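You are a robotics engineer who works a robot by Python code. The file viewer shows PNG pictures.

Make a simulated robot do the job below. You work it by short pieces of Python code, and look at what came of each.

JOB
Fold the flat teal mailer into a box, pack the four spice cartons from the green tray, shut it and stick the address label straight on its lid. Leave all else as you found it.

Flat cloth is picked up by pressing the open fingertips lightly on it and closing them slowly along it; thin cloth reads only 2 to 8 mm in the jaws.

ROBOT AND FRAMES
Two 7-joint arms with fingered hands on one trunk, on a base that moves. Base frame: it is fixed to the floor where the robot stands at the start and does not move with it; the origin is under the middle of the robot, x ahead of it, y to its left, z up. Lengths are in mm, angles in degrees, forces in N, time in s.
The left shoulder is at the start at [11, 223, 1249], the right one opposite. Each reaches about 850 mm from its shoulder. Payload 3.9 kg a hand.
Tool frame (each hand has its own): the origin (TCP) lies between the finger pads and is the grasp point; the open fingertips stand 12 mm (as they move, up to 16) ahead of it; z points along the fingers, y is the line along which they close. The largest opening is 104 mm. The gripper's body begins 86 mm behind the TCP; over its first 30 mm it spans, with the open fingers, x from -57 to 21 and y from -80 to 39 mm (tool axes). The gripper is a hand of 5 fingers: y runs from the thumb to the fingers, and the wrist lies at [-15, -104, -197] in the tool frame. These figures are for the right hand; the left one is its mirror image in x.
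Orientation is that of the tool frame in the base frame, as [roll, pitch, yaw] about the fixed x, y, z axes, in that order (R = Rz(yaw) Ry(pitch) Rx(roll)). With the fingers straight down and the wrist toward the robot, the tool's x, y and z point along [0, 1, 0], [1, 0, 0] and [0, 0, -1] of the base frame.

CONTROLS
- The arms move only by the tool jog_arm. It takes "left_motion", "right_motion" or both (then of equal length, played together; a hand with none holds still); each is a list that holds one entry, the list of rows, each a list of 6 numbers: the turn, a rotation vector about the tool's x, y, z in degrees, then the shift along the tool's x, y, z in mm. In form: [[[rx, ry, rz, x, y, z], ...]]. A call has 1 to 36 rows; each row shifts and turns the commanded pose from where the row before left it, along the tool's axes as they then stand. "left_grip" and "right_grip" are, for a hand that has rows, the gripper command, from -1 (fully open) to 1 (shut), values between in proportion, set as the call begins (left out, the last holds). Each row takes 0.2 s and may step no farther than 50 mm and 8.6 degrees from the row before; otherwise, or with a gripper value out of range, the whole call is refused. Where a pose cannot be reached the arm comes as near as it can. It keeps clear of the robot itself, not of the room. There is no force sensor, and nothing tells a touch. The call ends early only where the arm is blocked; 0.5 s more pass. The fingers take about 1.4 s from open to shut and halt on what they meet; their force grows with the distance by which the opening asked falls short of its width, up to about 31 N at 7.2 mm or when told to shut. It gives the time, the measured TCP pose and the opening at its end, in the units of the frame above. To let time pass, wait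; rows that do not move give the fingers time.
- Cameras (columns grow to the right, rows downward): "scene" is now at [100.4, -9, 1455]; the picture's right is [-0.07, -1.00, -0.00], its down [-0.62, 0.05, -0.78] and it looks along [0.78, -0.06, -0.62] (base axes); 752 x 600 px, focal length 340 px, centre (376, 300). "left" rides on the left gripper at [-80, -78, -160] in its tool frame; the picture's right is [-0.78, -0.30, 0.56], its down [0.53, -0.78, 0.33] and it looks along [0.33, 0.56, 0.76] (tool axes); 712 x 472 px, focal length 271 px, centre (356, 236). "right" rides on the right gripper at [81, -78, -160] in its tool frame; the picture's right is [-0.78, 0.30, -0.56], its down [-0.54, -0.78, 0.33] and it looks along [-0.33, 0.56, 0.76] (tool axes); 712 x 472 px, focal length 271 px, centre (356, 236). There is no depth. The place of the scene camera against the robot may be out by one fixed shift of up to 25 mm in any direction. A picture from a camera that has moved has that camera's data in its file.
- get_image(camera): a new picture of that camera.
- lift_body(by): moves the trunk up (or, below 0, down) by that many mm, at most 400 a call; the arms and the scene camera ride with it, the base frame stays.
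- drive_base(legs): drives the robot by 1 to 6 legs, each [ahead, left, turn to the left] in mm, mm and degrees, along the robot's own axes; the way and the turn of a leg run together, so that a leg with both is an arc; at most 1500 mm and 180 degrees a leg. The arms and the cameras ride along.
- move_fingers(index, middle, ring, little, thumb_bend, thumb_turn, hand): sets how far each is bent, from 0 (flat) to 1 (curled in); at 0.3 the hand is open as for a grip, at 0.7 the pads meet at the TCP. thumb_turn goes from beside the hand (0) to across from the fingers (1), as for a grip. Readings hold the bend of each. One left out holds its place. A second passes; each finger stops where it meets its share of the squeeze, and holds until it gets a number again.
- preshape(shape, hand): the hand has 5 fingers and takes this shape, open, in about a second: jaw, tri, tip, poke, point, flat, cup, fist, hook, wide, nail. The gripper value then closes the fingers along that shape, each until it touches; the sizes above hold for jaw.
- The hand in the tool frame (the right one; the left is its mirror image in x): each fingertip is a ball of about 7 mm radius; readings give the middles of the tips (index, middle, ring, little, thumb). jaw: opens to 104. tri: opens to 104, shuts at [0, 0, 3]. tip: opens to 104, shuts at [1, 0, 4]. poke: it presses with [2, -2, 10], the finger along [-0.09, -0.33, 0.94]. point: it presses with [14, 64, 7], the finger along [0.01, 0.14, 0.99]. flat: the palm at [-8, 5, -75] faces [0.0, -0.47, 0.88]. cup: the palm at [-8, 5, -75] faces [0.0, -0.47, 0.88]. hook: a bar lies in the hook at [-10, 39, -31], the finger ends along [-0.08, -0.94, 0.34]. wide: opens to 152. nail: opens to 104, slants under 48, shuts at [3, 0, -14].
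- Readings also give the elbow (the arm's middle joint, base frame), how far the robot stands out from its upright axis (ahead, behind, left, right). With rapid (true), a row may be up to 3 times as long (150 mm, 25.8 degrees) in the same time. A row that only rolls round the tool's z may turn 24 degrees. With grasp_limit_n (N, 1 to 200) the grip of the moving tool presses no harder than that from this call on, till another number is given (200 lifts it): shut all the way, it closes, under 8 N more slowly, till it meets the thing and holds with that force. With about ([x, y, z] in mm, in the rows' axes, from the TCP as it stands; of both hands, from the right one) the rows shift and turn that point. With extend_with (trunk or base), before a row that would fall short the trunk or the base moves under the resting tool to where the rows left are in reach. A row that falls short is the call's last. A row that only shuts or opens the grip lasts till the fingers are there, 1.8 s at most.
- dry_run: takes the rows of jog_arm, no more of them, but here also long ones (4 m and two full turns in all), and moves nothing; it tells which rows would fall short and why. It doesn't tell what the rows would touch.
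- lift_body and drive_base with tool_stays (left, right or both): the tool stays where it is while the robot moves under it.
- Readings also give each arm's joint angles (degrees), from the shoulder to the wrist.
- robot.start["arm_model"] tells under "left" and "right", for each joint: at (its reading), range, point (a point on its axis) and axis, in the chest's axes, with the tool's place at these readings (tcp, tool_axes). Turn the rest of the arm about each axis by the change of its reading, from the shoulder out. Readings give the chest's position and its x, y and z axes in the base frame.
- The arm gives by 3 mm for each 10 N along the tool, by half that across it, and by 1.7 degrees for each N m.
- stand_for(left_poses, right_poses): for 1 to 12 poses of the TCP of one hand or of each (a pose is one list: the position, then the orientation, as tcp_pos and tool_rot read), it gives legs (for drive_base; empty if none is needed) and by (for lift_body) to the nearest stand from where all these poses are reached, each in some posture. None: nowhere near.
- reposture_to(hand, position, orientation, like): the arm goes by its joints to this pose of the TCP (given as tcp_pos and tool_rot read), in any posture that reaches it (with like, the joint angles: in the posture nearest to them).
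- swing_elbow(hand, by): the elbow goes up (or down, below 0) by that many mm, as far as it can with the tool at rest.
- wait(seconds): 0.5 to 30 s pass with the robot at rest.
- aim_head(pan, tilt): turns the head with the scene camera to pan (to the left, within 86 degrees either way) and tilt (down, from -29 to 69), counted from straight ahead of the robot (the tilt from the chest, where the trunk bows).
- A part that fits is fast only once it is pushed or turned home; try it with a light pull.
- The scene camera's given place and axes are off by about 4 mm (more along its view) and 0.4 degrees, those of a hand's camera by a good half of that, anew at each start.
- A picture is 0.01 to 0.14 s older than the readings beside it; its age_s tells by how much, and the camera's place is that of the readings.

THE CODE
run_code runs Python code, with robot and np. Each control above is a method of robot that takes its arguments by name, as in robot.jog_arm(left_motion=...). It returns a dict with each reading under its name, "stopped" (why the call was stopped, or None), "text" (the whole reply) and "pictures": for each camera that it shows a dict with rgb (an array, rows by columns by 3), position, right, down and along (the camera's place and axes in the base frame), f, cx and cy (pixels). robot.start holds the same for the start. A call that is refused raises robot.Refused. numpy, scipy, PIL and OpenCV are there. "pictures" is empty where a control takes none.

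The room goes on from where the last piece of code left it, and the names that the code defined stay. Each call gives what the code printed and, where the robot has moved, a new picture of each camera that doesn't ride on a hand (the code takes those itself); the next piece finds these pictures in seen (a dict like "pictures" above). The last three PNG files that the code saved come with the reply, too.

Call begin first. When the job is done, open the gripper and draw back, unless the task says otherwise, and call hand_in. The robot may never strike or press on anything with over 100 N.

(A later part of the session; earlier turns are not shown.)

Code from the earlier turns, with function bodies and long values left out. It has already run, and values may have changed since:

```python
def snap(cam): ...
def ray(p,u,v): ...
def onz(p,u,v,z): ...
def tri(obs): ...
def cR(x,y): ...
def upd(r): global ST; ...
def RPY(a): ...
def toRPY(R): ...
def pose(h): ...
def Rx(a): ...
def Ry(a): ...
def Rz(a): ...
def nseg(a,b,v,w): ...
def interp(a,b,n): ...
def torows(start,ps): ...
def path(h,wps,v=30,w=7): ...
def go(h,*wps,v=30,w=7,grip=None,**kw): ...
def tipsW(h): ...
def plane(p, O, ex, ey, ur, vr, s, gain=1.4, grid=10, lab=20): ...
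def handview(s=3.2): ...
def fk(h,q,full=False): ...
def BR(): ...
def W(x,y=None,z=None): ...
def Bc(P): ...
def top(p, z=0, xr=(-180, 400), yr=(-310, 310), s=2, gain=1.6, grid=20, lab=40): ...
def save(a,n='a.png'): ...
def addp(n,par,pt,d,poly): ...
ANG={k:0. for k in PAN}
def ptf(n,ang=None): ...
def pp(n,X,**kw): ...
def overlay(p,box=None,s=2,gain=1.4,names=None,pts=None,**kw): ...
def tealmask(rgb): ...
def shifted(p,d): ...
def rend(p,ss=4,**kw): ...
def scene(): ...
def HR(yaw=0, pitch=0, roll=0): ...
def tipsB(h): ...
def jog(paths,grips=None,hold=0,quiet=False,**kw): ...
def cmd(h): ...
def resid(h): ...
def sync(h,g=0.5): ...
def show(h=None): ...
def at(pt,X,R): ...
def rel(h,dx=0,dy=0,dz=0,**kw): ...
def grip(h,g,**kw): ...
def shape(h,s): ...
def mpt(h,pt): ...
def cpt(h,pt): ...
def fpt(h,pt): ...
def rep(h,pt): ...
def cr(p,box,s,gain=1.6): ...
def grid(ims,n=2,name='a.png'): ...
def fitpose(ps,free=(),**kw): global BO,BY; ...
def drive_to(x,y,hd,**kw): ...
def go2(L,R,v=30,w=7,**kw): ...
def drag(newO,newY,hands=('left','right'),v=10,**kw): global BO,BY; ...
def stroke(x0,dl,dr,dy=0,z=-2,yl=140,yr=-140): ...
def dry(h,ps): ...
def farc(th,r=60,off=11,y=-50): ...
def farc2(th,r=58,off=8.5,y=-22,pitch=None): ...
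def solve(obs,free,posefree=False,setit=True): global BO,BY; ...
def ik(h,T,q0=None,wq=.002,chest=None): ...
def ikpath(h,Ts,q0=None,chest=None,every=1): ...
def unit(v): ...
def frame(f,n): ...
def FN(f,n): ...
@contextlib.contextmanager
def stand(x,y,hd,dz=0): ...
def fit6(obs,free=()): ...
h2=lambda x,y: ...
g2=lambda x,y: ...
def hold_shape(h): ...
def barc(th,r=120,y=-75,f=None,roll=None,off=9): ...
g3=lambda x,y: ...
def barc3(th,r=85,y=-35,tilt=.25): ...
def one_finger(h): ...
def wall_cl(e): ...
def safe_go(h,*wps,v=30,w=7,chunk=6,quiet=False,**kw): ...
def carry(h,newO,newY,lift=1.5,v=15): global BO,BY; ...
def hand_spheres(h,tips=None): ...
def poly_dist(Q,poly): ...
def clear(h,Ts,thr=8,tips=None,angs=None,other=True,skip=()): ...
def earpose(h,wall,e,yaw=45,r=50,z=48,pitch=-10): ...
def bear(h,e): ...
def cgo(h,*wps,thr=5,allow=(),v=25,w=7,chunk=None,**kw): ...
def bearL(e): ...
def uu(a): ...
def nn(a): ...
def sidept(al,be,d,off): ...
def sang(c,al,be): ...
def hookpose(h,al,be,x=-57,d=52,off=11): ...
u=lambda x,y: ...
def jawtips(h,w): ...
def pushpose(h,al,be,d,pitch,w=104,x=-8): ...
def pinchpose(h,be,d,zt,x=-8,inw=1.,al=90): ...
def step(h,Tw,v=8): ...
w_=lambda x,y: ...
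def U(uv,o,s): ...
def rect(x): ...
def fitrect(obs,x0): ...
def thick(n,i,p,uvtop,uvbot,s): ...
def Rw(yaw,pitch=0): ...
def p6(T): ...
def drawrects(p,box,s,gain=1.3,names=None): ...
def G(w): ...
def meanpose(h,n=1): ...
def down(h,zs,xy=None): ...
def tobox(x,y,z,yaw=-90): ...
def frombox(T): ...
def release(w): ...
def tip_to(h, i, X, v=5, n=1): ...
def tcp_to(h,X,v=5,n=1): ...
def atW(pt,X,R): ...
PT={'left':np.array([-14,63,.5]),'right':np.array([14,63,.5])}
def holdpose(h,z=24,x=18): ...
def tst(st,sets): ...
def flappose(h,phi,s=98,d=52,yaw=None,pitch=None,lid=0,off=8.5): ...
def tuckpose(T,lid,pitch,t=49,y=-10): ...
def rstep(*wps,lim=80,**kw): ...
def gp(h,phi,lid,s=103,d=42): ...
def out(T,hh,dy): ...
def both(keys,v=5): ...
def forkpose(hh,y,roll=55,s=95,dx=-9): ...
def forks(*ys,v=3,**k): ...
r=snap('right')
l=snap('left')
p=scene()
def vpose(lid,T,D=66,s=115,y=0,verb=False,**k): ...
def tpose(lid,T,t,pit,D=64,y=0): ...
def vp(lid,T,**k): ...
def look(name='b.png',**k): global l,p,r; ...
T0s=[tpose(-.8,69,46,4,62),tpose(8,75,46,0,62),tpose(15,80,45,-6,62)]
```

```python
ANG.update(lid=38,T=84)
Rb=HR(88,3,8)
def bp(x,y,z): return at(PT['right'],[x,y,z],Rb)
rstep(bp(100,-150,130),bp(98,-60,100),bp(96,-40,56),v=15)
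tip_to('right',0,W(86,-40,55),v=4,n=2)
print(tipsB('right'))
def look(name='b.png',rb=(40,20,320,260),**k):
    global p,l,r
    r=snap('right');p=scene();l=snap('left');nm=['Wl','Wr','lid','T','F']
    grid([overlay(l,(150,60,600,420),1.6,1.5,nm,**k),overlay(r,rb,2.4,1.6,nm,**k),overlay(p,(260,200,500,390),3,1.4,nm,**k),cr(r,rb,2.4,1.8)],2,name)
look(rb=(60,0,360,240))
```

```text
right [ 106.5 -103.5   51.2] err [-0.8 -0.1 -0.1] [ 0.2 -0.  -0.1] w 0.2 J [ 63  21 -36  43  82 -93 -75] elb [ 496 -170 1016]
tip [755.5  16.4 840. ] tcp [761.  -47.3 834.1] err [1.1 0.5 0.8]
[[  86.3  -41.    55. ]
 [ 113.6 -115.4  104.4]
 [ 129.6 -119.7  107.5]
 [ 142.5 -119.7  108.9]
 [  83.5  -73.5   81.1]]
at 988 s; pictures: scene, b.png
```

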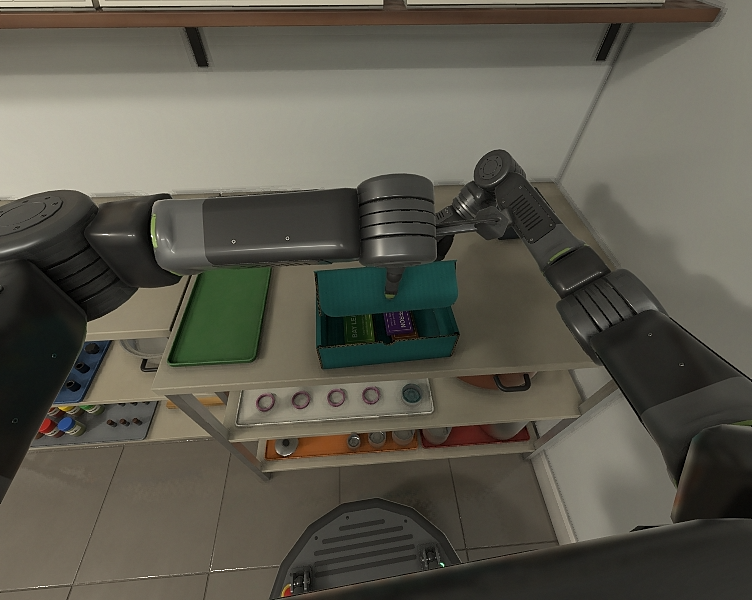

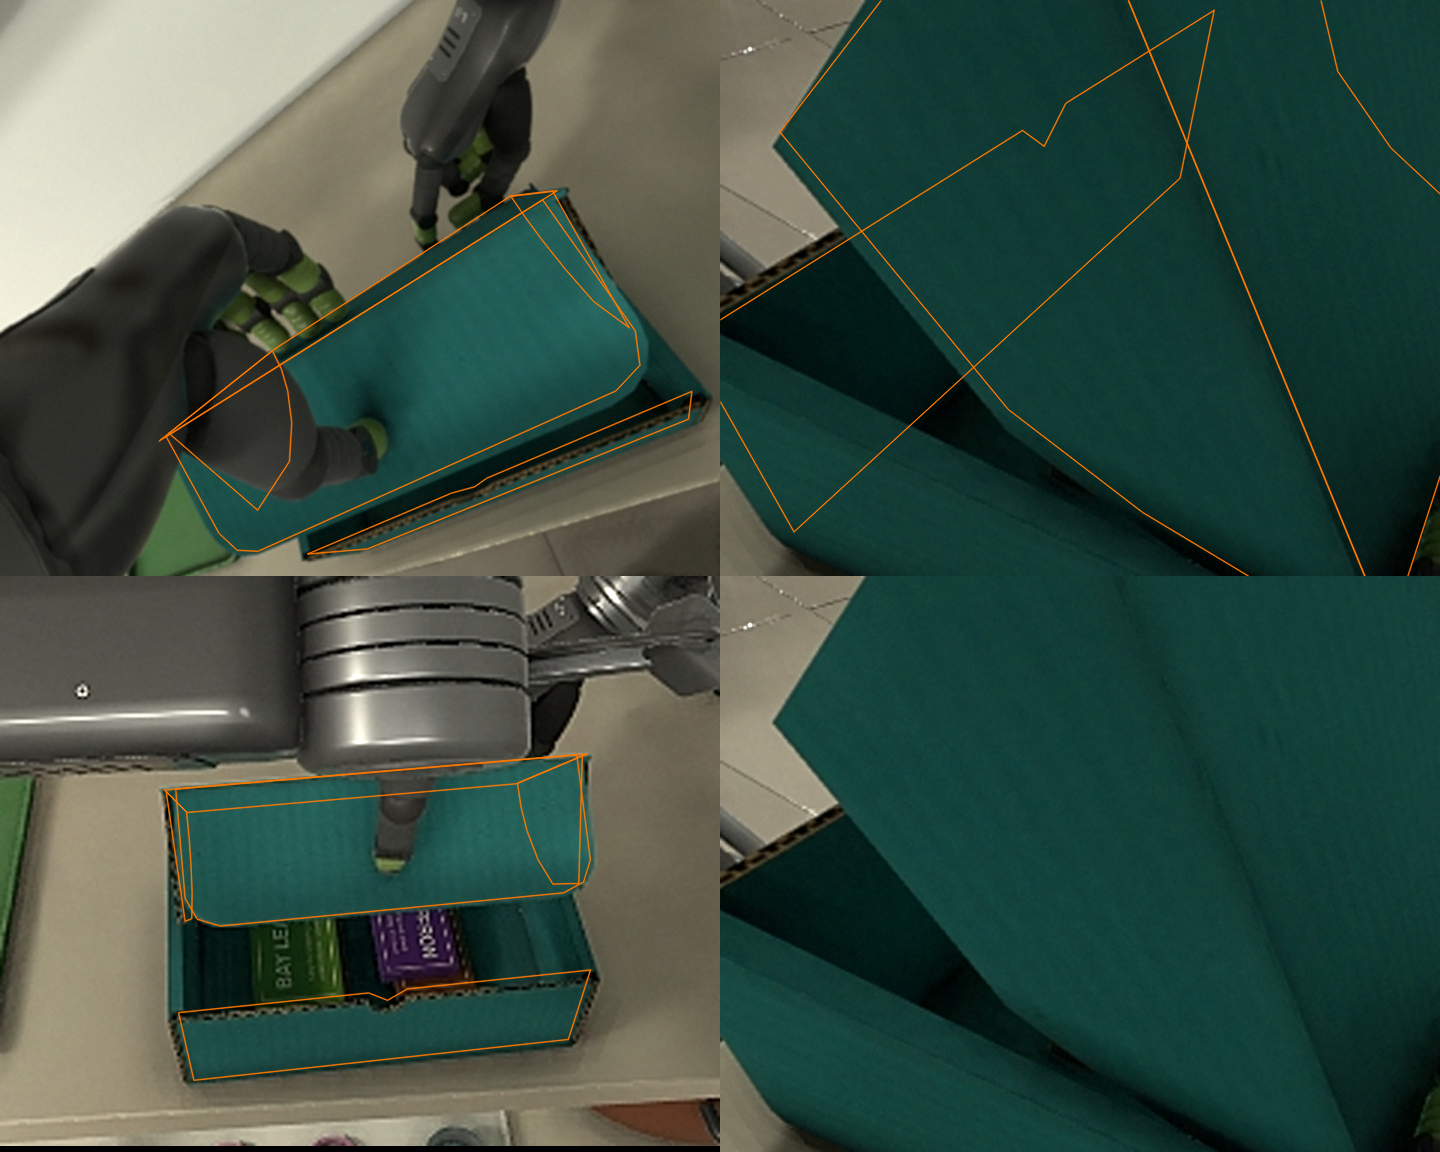

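```python
def sh(T,dx=0,dy=0,dz=0): return (T[0]+BR()@[dx,dy,dz],T[1])
go('left',*[sh(vp(*k,verb=True),1.5) for k in ((43,95),(50,102),(56,108))],v=4,w=3)
print(tipsB('left'),tipsB('right')[0])
look(rb=(0,0,300,240),lid=56,T=107)
```

```text
lid 43 T 95 t 46 pitch 16 thumb [-63.6   0.  155.1] tip [-74.    0.  131.2]
lid 50 T 102 t 48 pitch 29 thumb [-69.2   0.  131.4] tip [-72.3   0.  108.1]
lid 56 T 108 t 51 pitch 41 thumb [-70.3   0.  111.1] tip [-67.9   0.   90. ]
left [-51.3  -0.5 134.8] err [-3.7 -0.5  0.9] [-0.3  0.2 -0.2] w 47.7 J [  83   -3 -114  115    4 -115  116] elb [ 566  341 1096]
[[-25.5  -6.5 152.2]
 [-25.7  10.8 151.6]
 [-26.6  27.1 153.6]
 [-34.3  41.  165. ]
 [-73.   -0.5 112.3]] [ 86.5 -42.9  55.8]
at 991 s; pictures: scene, b.png
```

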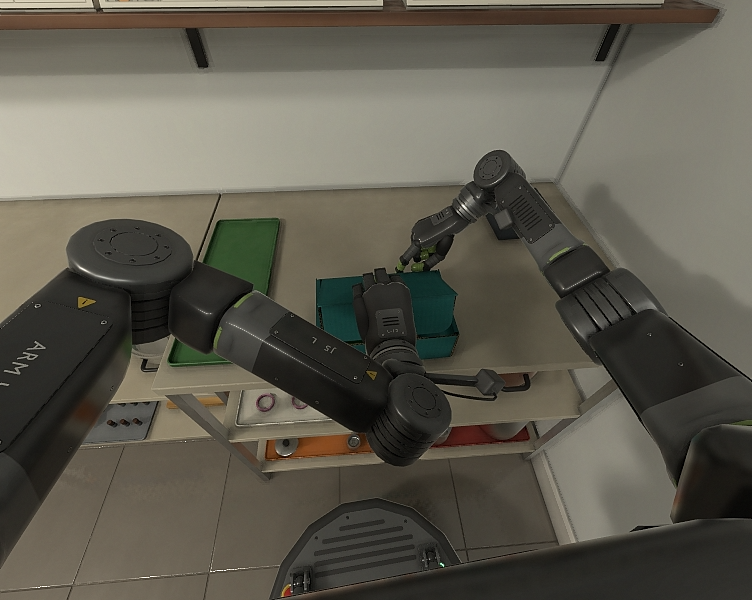

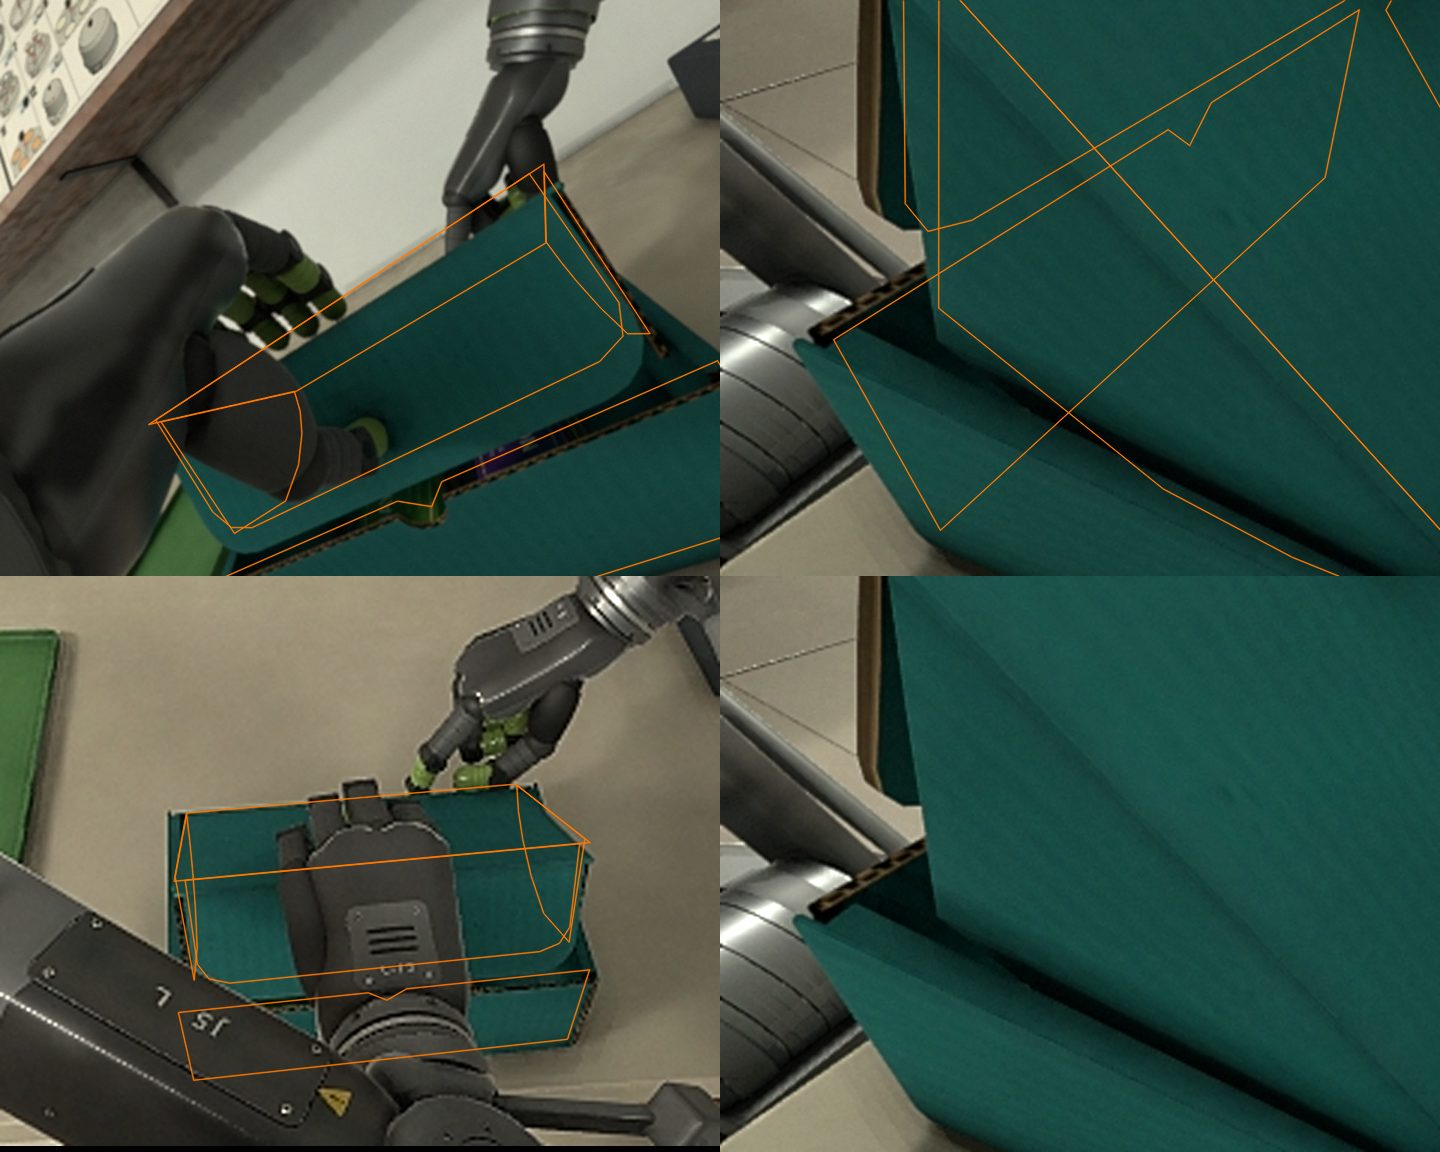

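```python
P,R=cmd('left');R2=HR(0,38)
th=P+R@np.array([0,-31,3])
go('left',(th+BR()@[7,0,-1]-R2@np.array([0,-31,3]),R2),v=3,w=2)
print(tipsB('left'),tipsB('right')[0])
r=snap('right');p=scene();l=snap('left')
grid([cr(l,(230,160,620,440),2.3,2),cr(r,(0,0,200,160),4,1.8),cr(p,(300,260,480,380),5,1.7)],2,'b.png')
```

```text
left [-42.8  -0.1 130.5] err [-3.3 -0.1 -1.4] [ 0.1 -0.  -0.1] w 48.2 J [  82   -1 -111  114    4 -113  112] elb [ 572  350 1086]
[[-16.3  -6.2 146.7]
 [-16.5  11.1 146.2]
 [-17.4  27.4 148.4]
 [-24.6  41.2 160.3]
 [-66.6  -0.  108.4]] [ 86.6 -41.7  55.4]
at 992 s; pictures: scene, b.png
```

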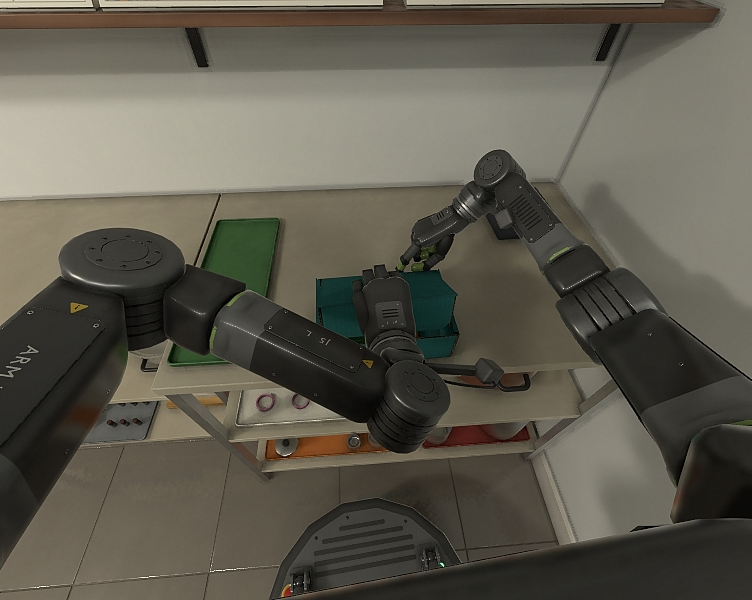

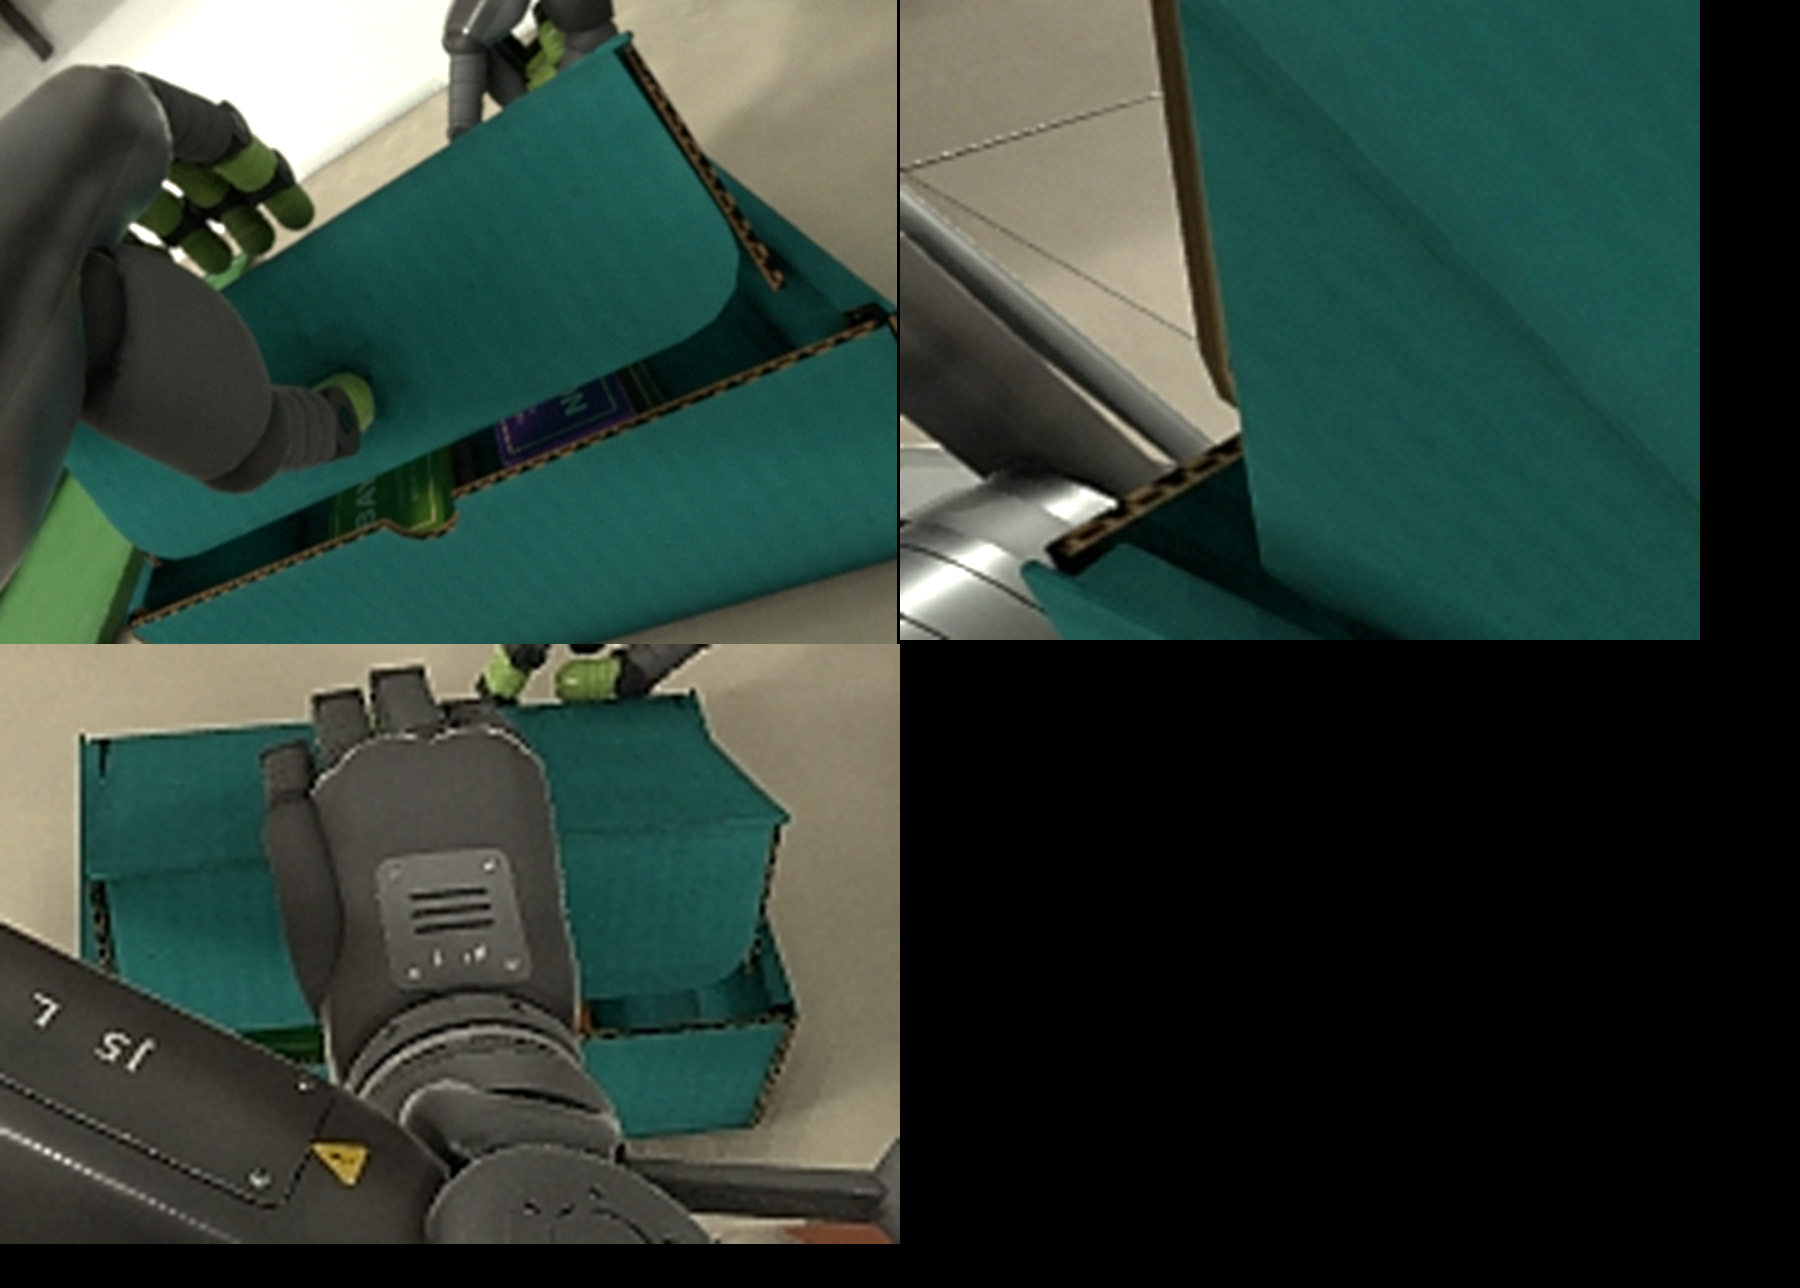

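```python
for nm,o in [('tuck tip',[(l,534.3,302.6),(p,444.4,326.8)]),('wall top',[(l,614.8,297),(p,458,334.2),(r,40,138.8)]),('crease',[(l,504,175),(p,457.6,294.8)])]:
    X,e=tri(o);print(nm,Bc(X),e)
print('tuck side edge from right cam', [Bc(r['position']+ray(r,u,v)*((-103-Bc(r['position'])[1])/(ray(r,u,v)@BR())[1])) for u,v in ((66,0),(78,86),(82,100))])
```

```text
tuck tip [-79.3 -88.7  95.6] [3.8, 3.8]
wall top [ -79.  -117.4   74.2] [0.8, 1.2, 2.0]
crease [ -54.4 -109.6  150. ] [0.2, 0.2]
tuck side edge from right cam [array([[ -95573.1,  -25727.5, -171847.5],
       [    110.5,     -91.5,     303.2]]), array([[-103612.5,  -29551.3, -135573. ],
       [    110.9,     -90.9,     303.2]]), array([[-106032.8,  -30386.9, -130917.4],
       [    110.9,     -90.9,     303.2]])]
at 992 s; pictures: none, as the robot has not moved
```

```python
def ony(p,u,v,y):
    o,d=ray(p,u,v);o=Bc(o);d=d@BR();return o+d*(y-o[1])/d[1]
print('tuck edge',[ony(r,u,v,-103).round(1) for u,v in ((66,0),(78,86))],ony(r,83,100,-98))
print('wall top',[Bc(onz(r,u,v,785+74)).round(1) for u,v in ((40,138.8),(84,111))])
print('left cam tip edge at y=-87,-0',ony(l,525,306,-80),'thumb',tipsB('left')[4])
```

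```text
tuck edge [array([ -55.1, -103. ,  142. ]), array([ -62.4, -103. ,  106. ])] [-68.2 -98.   92.2]
wall top [array([ -78.2, -115.6,   74. ]), array([-78.7, -90.4,  74. ])]
left cam tip edge at y=-87,-0 [-190.8  -80.   199.7] thumb [-66.6  -0.  108.4]
at 992 s; pictures: none, as the robot has not moved
```

```python
rel('left',-4,0,-18,v=3)
print(tipsB('left'),tipsB('right')[0])
r=snap('right');p=scene();l=snap('left')
grid([cr(l,(230,160,620,440),2.3,2),cr(r,(0,0,200,160),4,1.8),cr(p,(300,260,480,380),5,1.7)],2,'b.png')
```

```text
left [-46.5  -1.4 113.2] err [-2.9 -1.4 -0.7] [ 0. -0. -0.] w 47.9 J [  80   -2 -113  112    2 -112  114] elb [ 564  348 1075]
[[-19.9  -7.4 129.4]
 [-20.2   9.9 128.9]
 [-21.   26.2 131. ]
 [-28.3  40.  142.9]
 [-69.2  -1.1  91.8]] [ 86.3 -41.7  55.4]
at 994 s; pictures: scene, b.png
```

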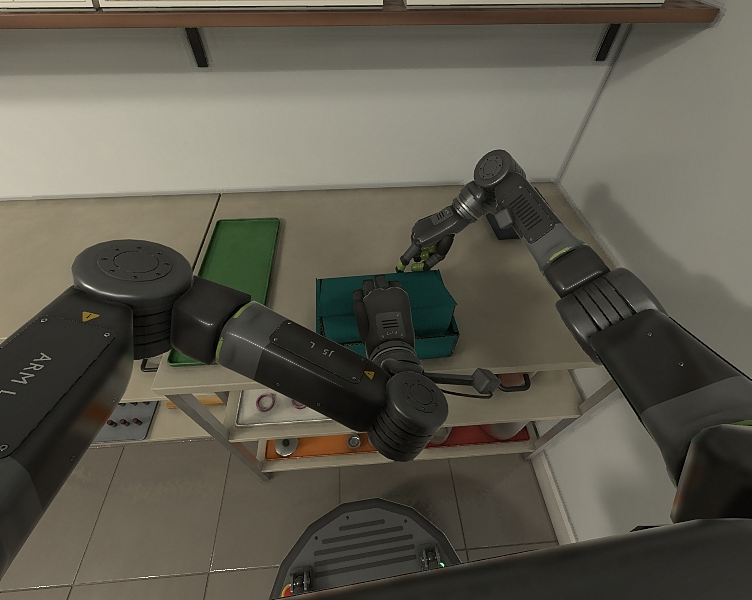

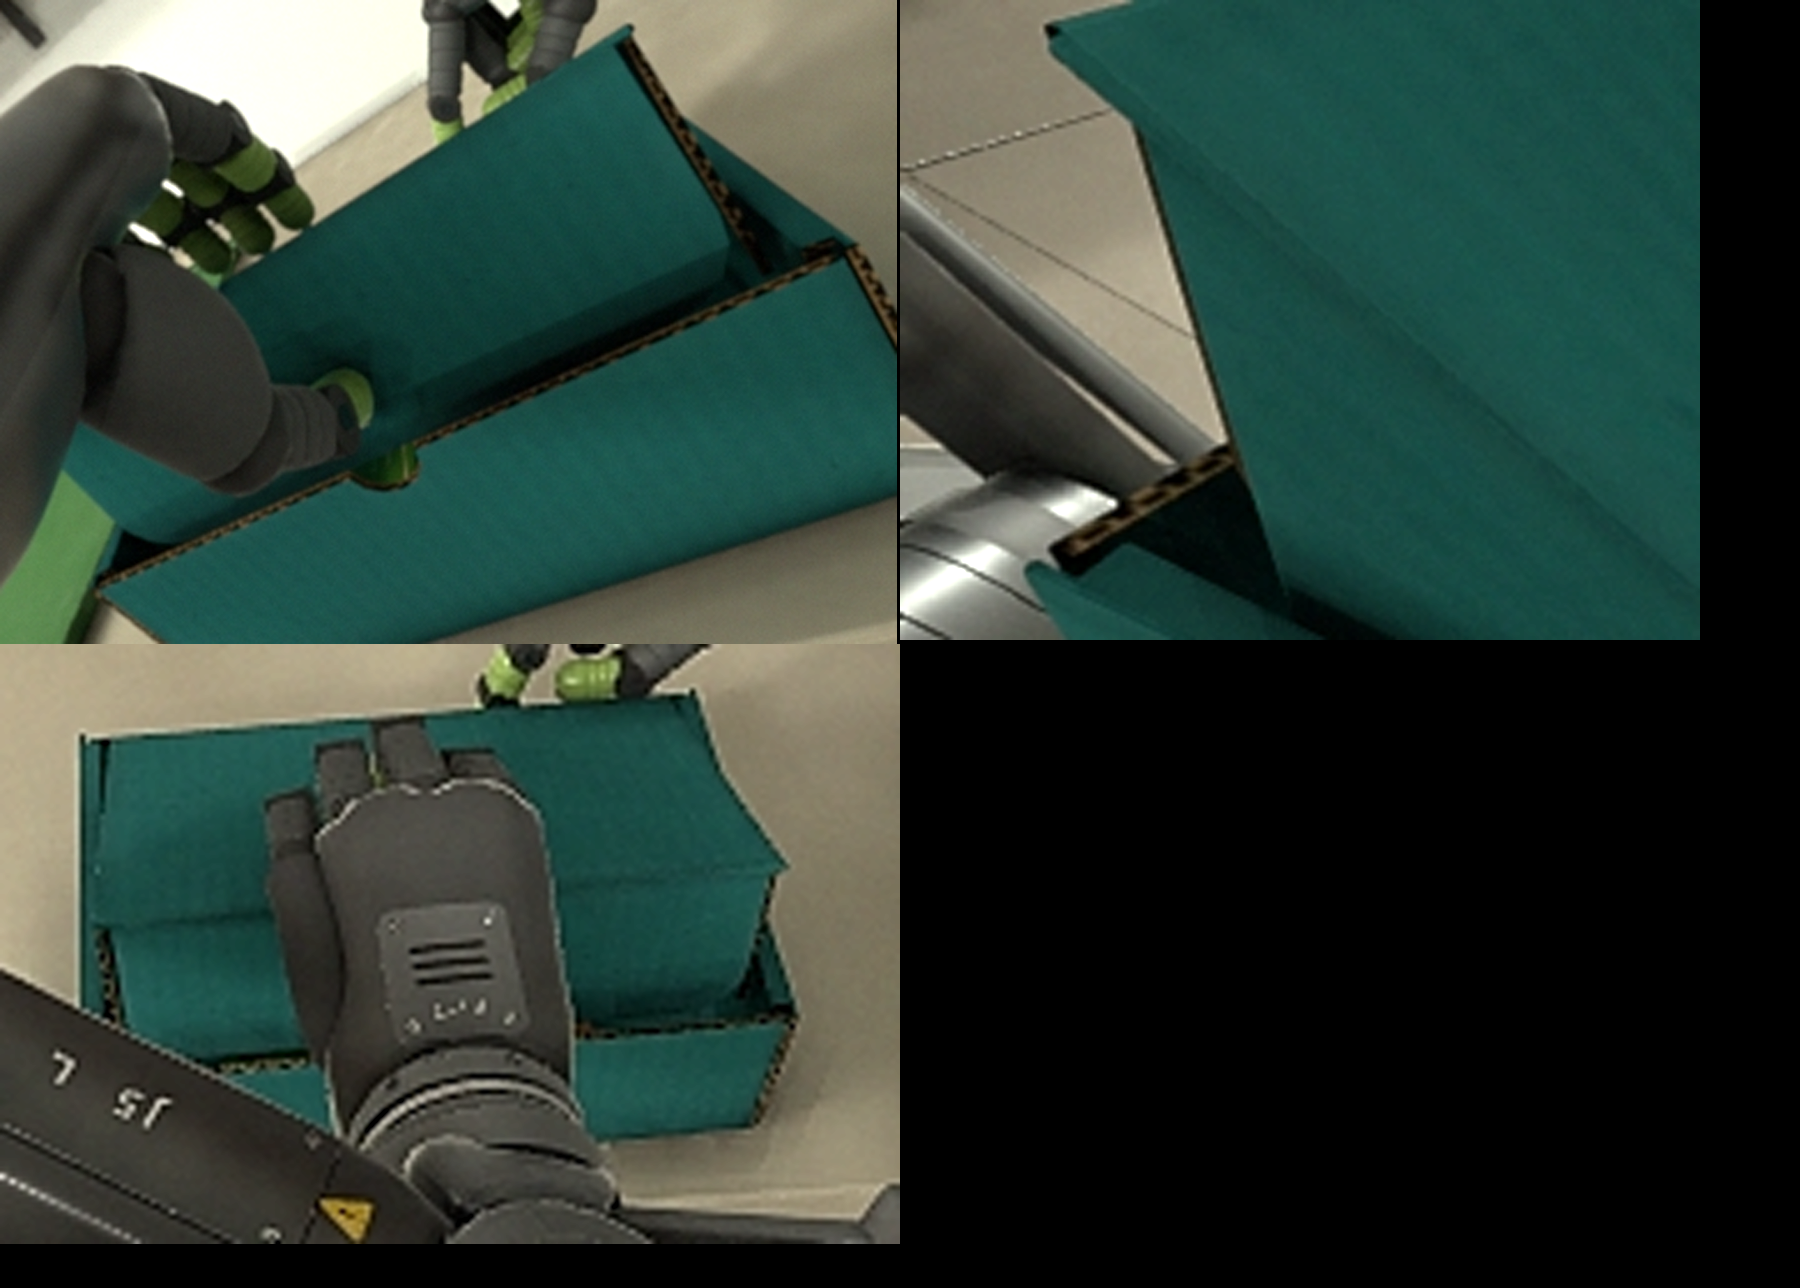

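```python
print('crease',ony(r,37,7,-108.5))
FP=[0,31,4]
def fp(x,z,pit,y=0): return at(FP,[x,y,z],HR(0,pit))
P,R=cmd('left');f0=Bc(P+R@np.array(FP,float));print(f0)
go('left',fp(f0[0]+0,f0[2]-7,30),fp(f0[0]-3,f0[2]-14,18),fp(f0[0]-7,f0[2]-22,8),v=3,w=2.5)
print(tipsB('left'),tipsB('right')[0])
r=snap('right');p=scene();l=snap('left');print('hinge',pp('lid',[152,0,0]))
grid([cr(l,(230,160,620,440),2.3,2),cr(r,(0,0,200,160),4,1.8),cr(p,(300,260,480,380),5,1.7)],2,'b.png')
```

```text
crease [ -60.5 -108.5  138.3]
[-16.7  -0.  129.8]
left [-56.7  -1.6 108.3] err [-1.7 -1.6  0.8] [-0.1 -0.3  0.2] w 47.2 J [  78    4  -94  110   30 -102  101] elb [ 568  384 1075]
[[-26.5  -8.5 109. ]
 [-26.9   9.2 109.6]
 [-25.9  26.1 111.1]
 [-26.3  39.9 125. ]
 [-87.   -1.4 101. ]] [ 86.2 -40.4  52.4]
hinge [75.3  0.  76. ]
at 997 s; pictures: scene, b.png
```

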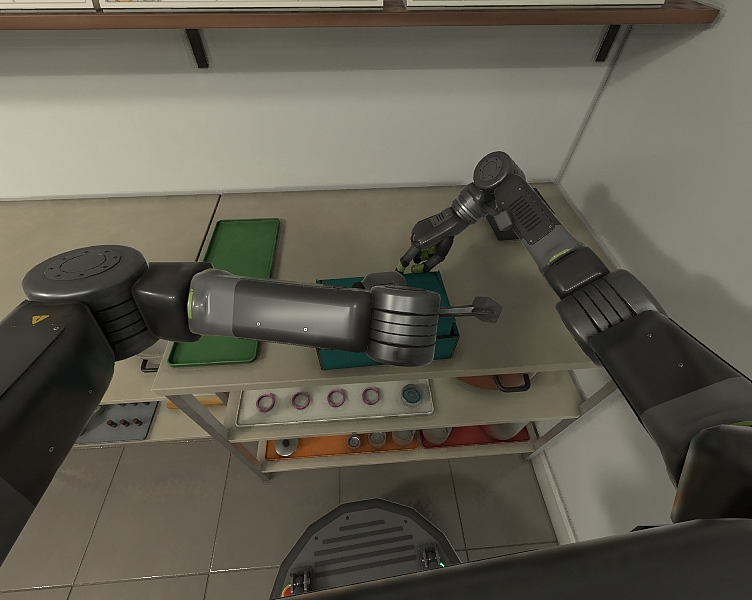

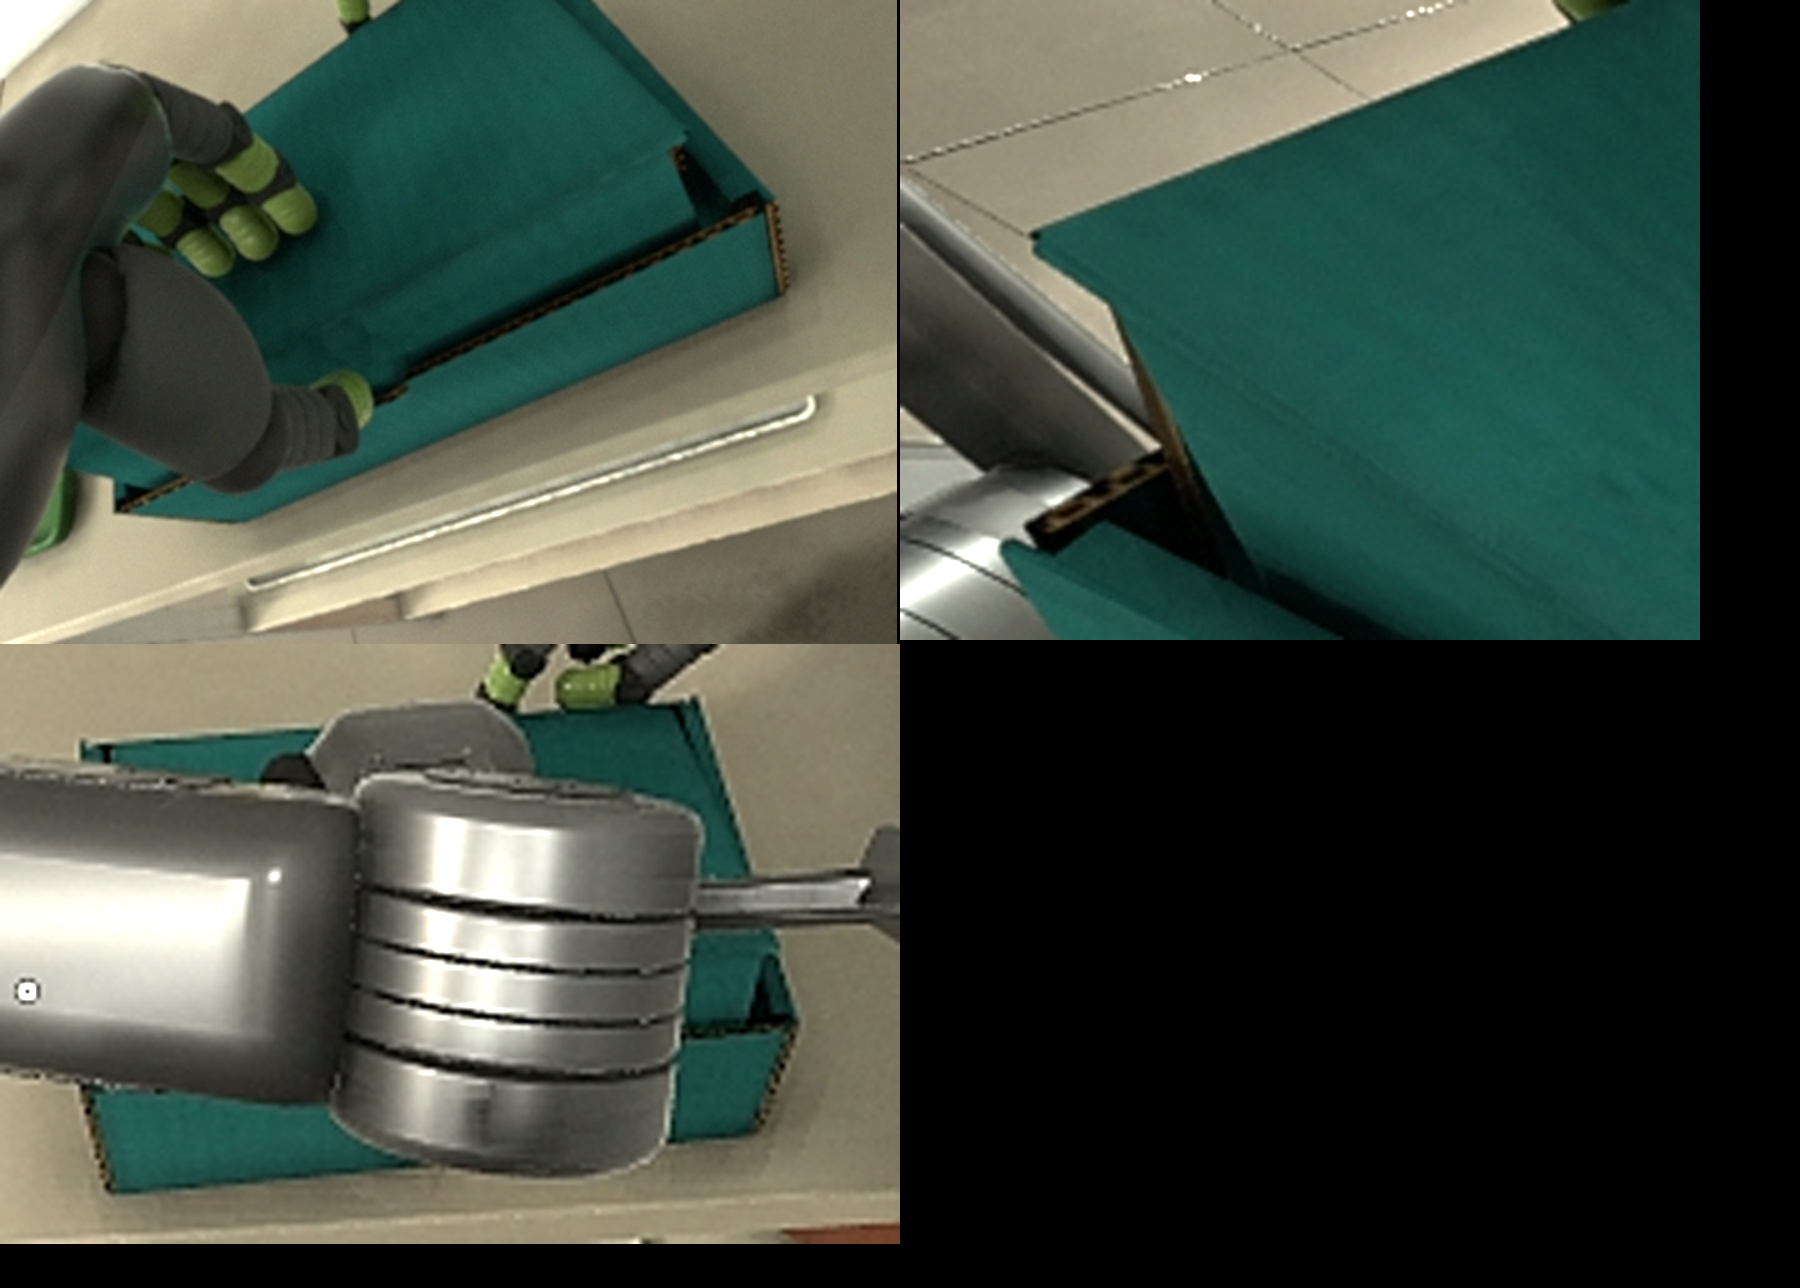

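```python
go('left',fp(-28,97,2),fp(-30,90,-2),v=3,w=2.5);print(tipsB('left')[:3])
for z in (87,84.5,82.5):
    go('left',fp(-30,z,-2),v=2);print(tipsB('left')[:3,2])
r=snap('right');p=scene();l=snap('left');print('crease')
grid([cr(l,(230,120,620,400),2.3,2),cr(r,(0,40,200,200),4,1.8),cr(p,(300,260,480,380),5,1.7)],2,'b.png')
```

```text
left [-62.2  -0.4  95.4] err [-1.3 -0.4  0.3] [ 0.1 -0.3  0.2] w 46.9 J [ 76   5 -89 107  39 -99  96] elb [ 564  388 1070]
[[-32.4  -7.3  90.8]
 [-32.6  10.6  90.3]
 [-31.3  27.3  92.9]]
left [-62.    0.3  91.8] err [-1.2  0.3 -0.3] [ 0.  -0.3  0.1] w 47.5 J [ 76   5 -90 106  38 -99  96] elb [ 565  391 1066]
[87.2 88.1 89.3]
left [-62.2  -0.6  90.8] err [-1.3 -0.6  1.2] [ 0.  -0.3  0.1] w 47.4 J [ 76   5 -90 106  38 -98  96] elb [ 565  389 1062]
[86.2 87.1 88.3]
left [-61.1   0.8  87. ] err [-0.2  0.8 -0.6] [ 0.1 -0.3  0.1] w 47.7 J [ 76   5 -90 106  38 -98  96] elb [ 564  389 1063]
[82.4 83.3 84.5]
crease
at 1001 s; pictures: scene, b.png
```

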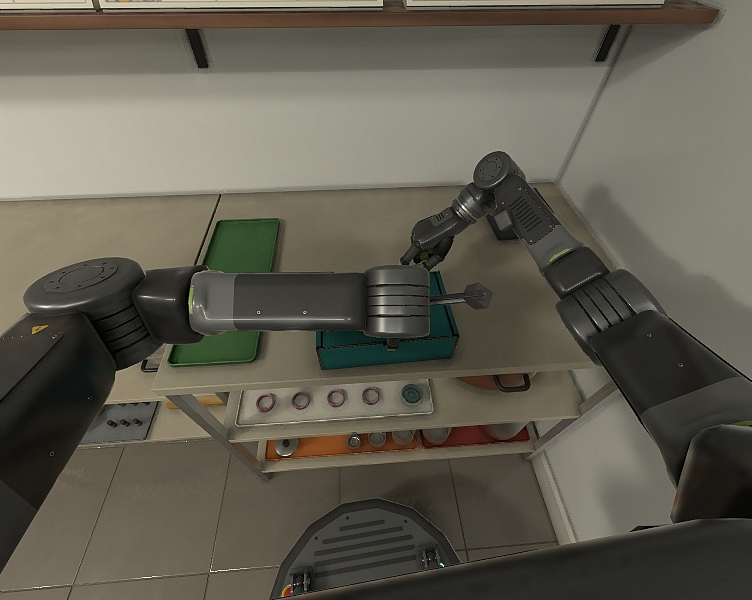

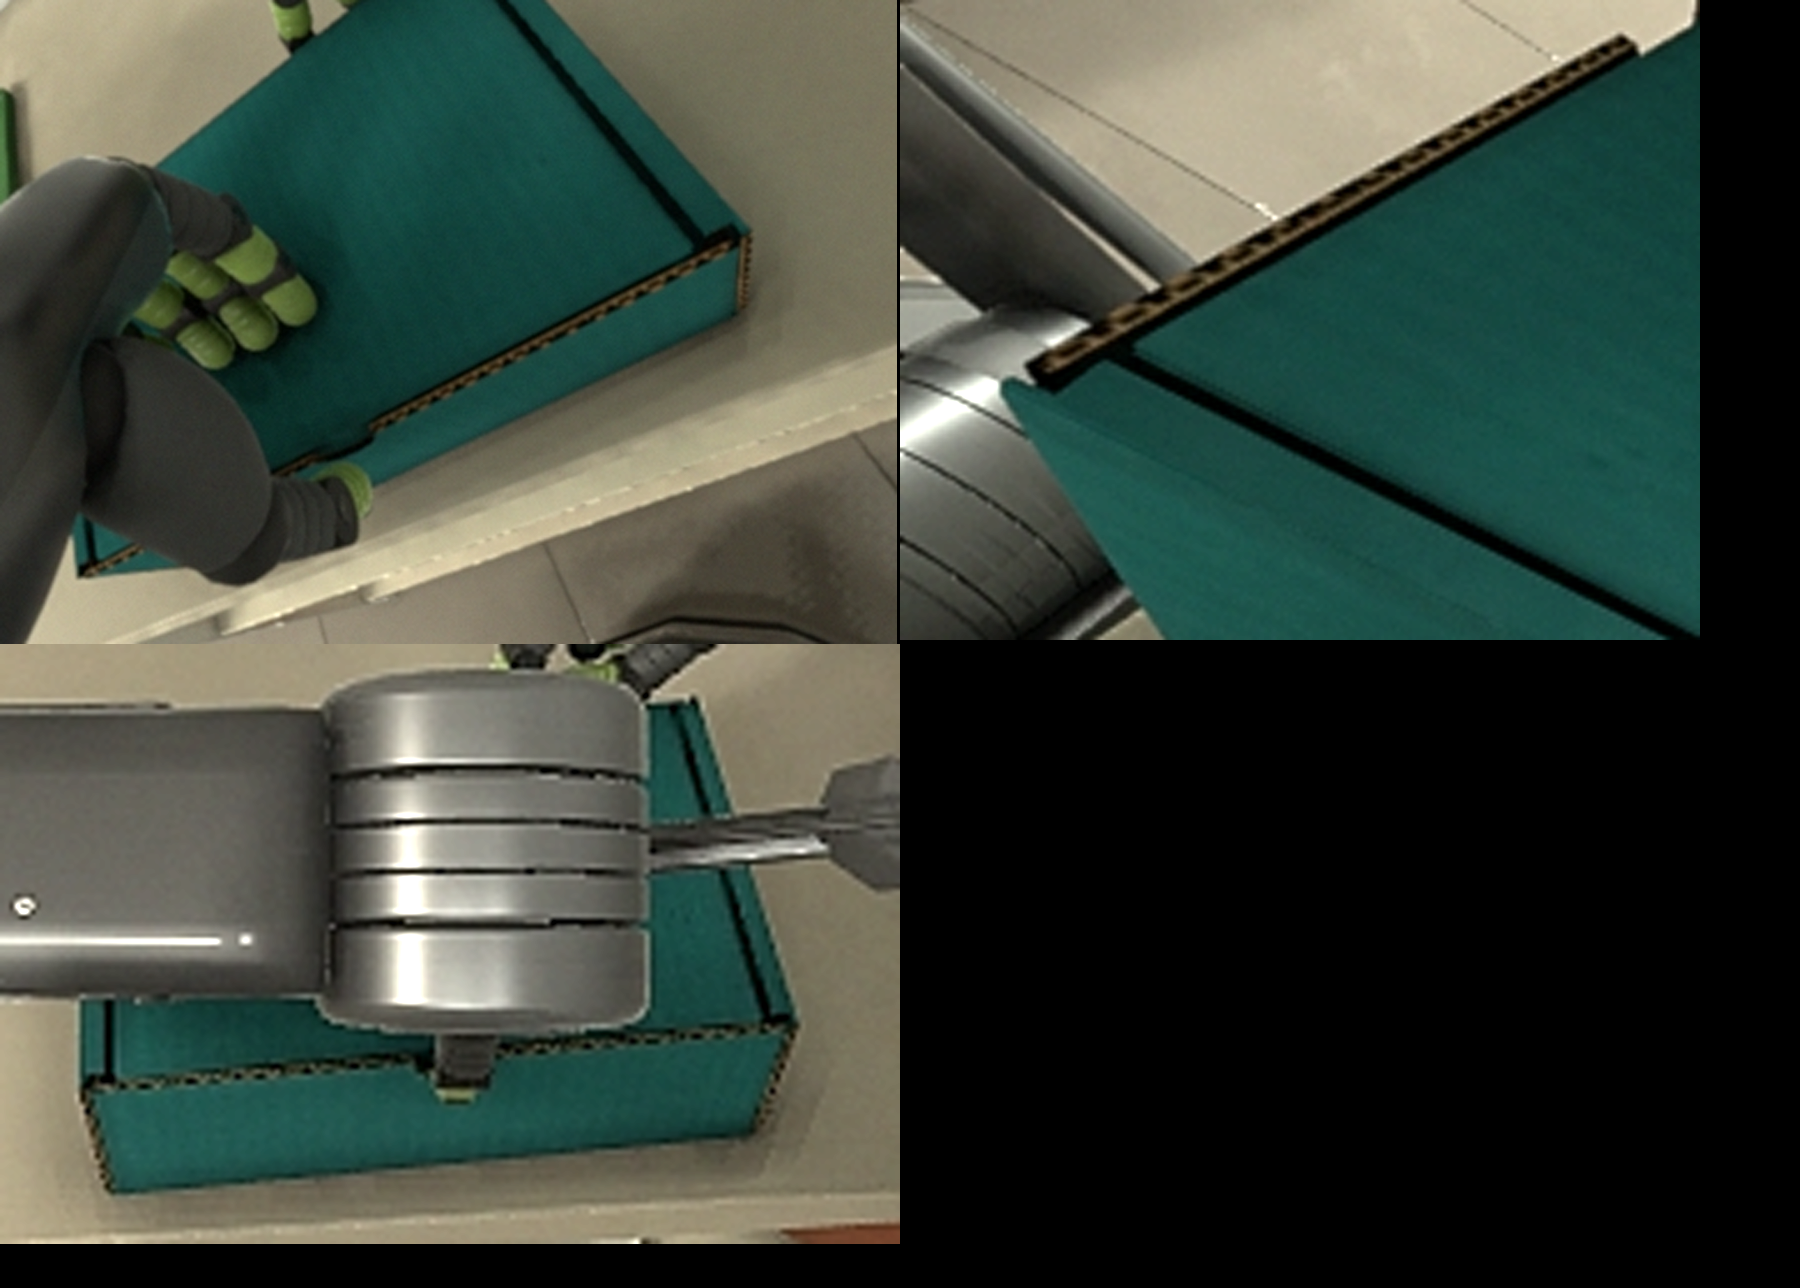

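```python
for z in (80.5,78.5):
    go('left',fp(-30,z,-2),v=2);print(tipsB('left')[:3,2])
r0=snap('right')
go('left',fp(-30,86,-2),fp(-30,110,-2),v=3)
upd(robot.wait(seconds=2))
r=snap('right');p=scene();l=snap('left')
grid([cr(l,(230,120,620,400),2.3,2),cr(r,(0,40,200,200),4,1.8),cr(p,(300,260,480,380),5,1.7),cr(r0,(0,40,200,200),4,1.8)],2,'b.png')
```

```text
left [-62.2  -1.   86.1] err [-1.4 -1.   0.5] [ 0.1 -0.5  0.2] w 48.0 J [ 75   5 -90 106  38 -98  96] elb [ 564  390 1063]
[81.6 82.5 83.7]
left [-62.4  -1.1  85.6] err [-1.6 -1.1  2. ] [-0.1 -0.5  0.2] w 46.9 J [ 75   5 -90 106  37 -98  96] elb [ 562  389 1062]
[81.1 82.  83.1]
left [-63.   -1.2 114.4] err [-2.2 -1.2 -0.7] [0.2 0.  0.2] w 47.8 J [  78    5  -88  107   41 -101   96] elb [ 568  387 1077]
at 1007 s; pictures: scene, b.png
```

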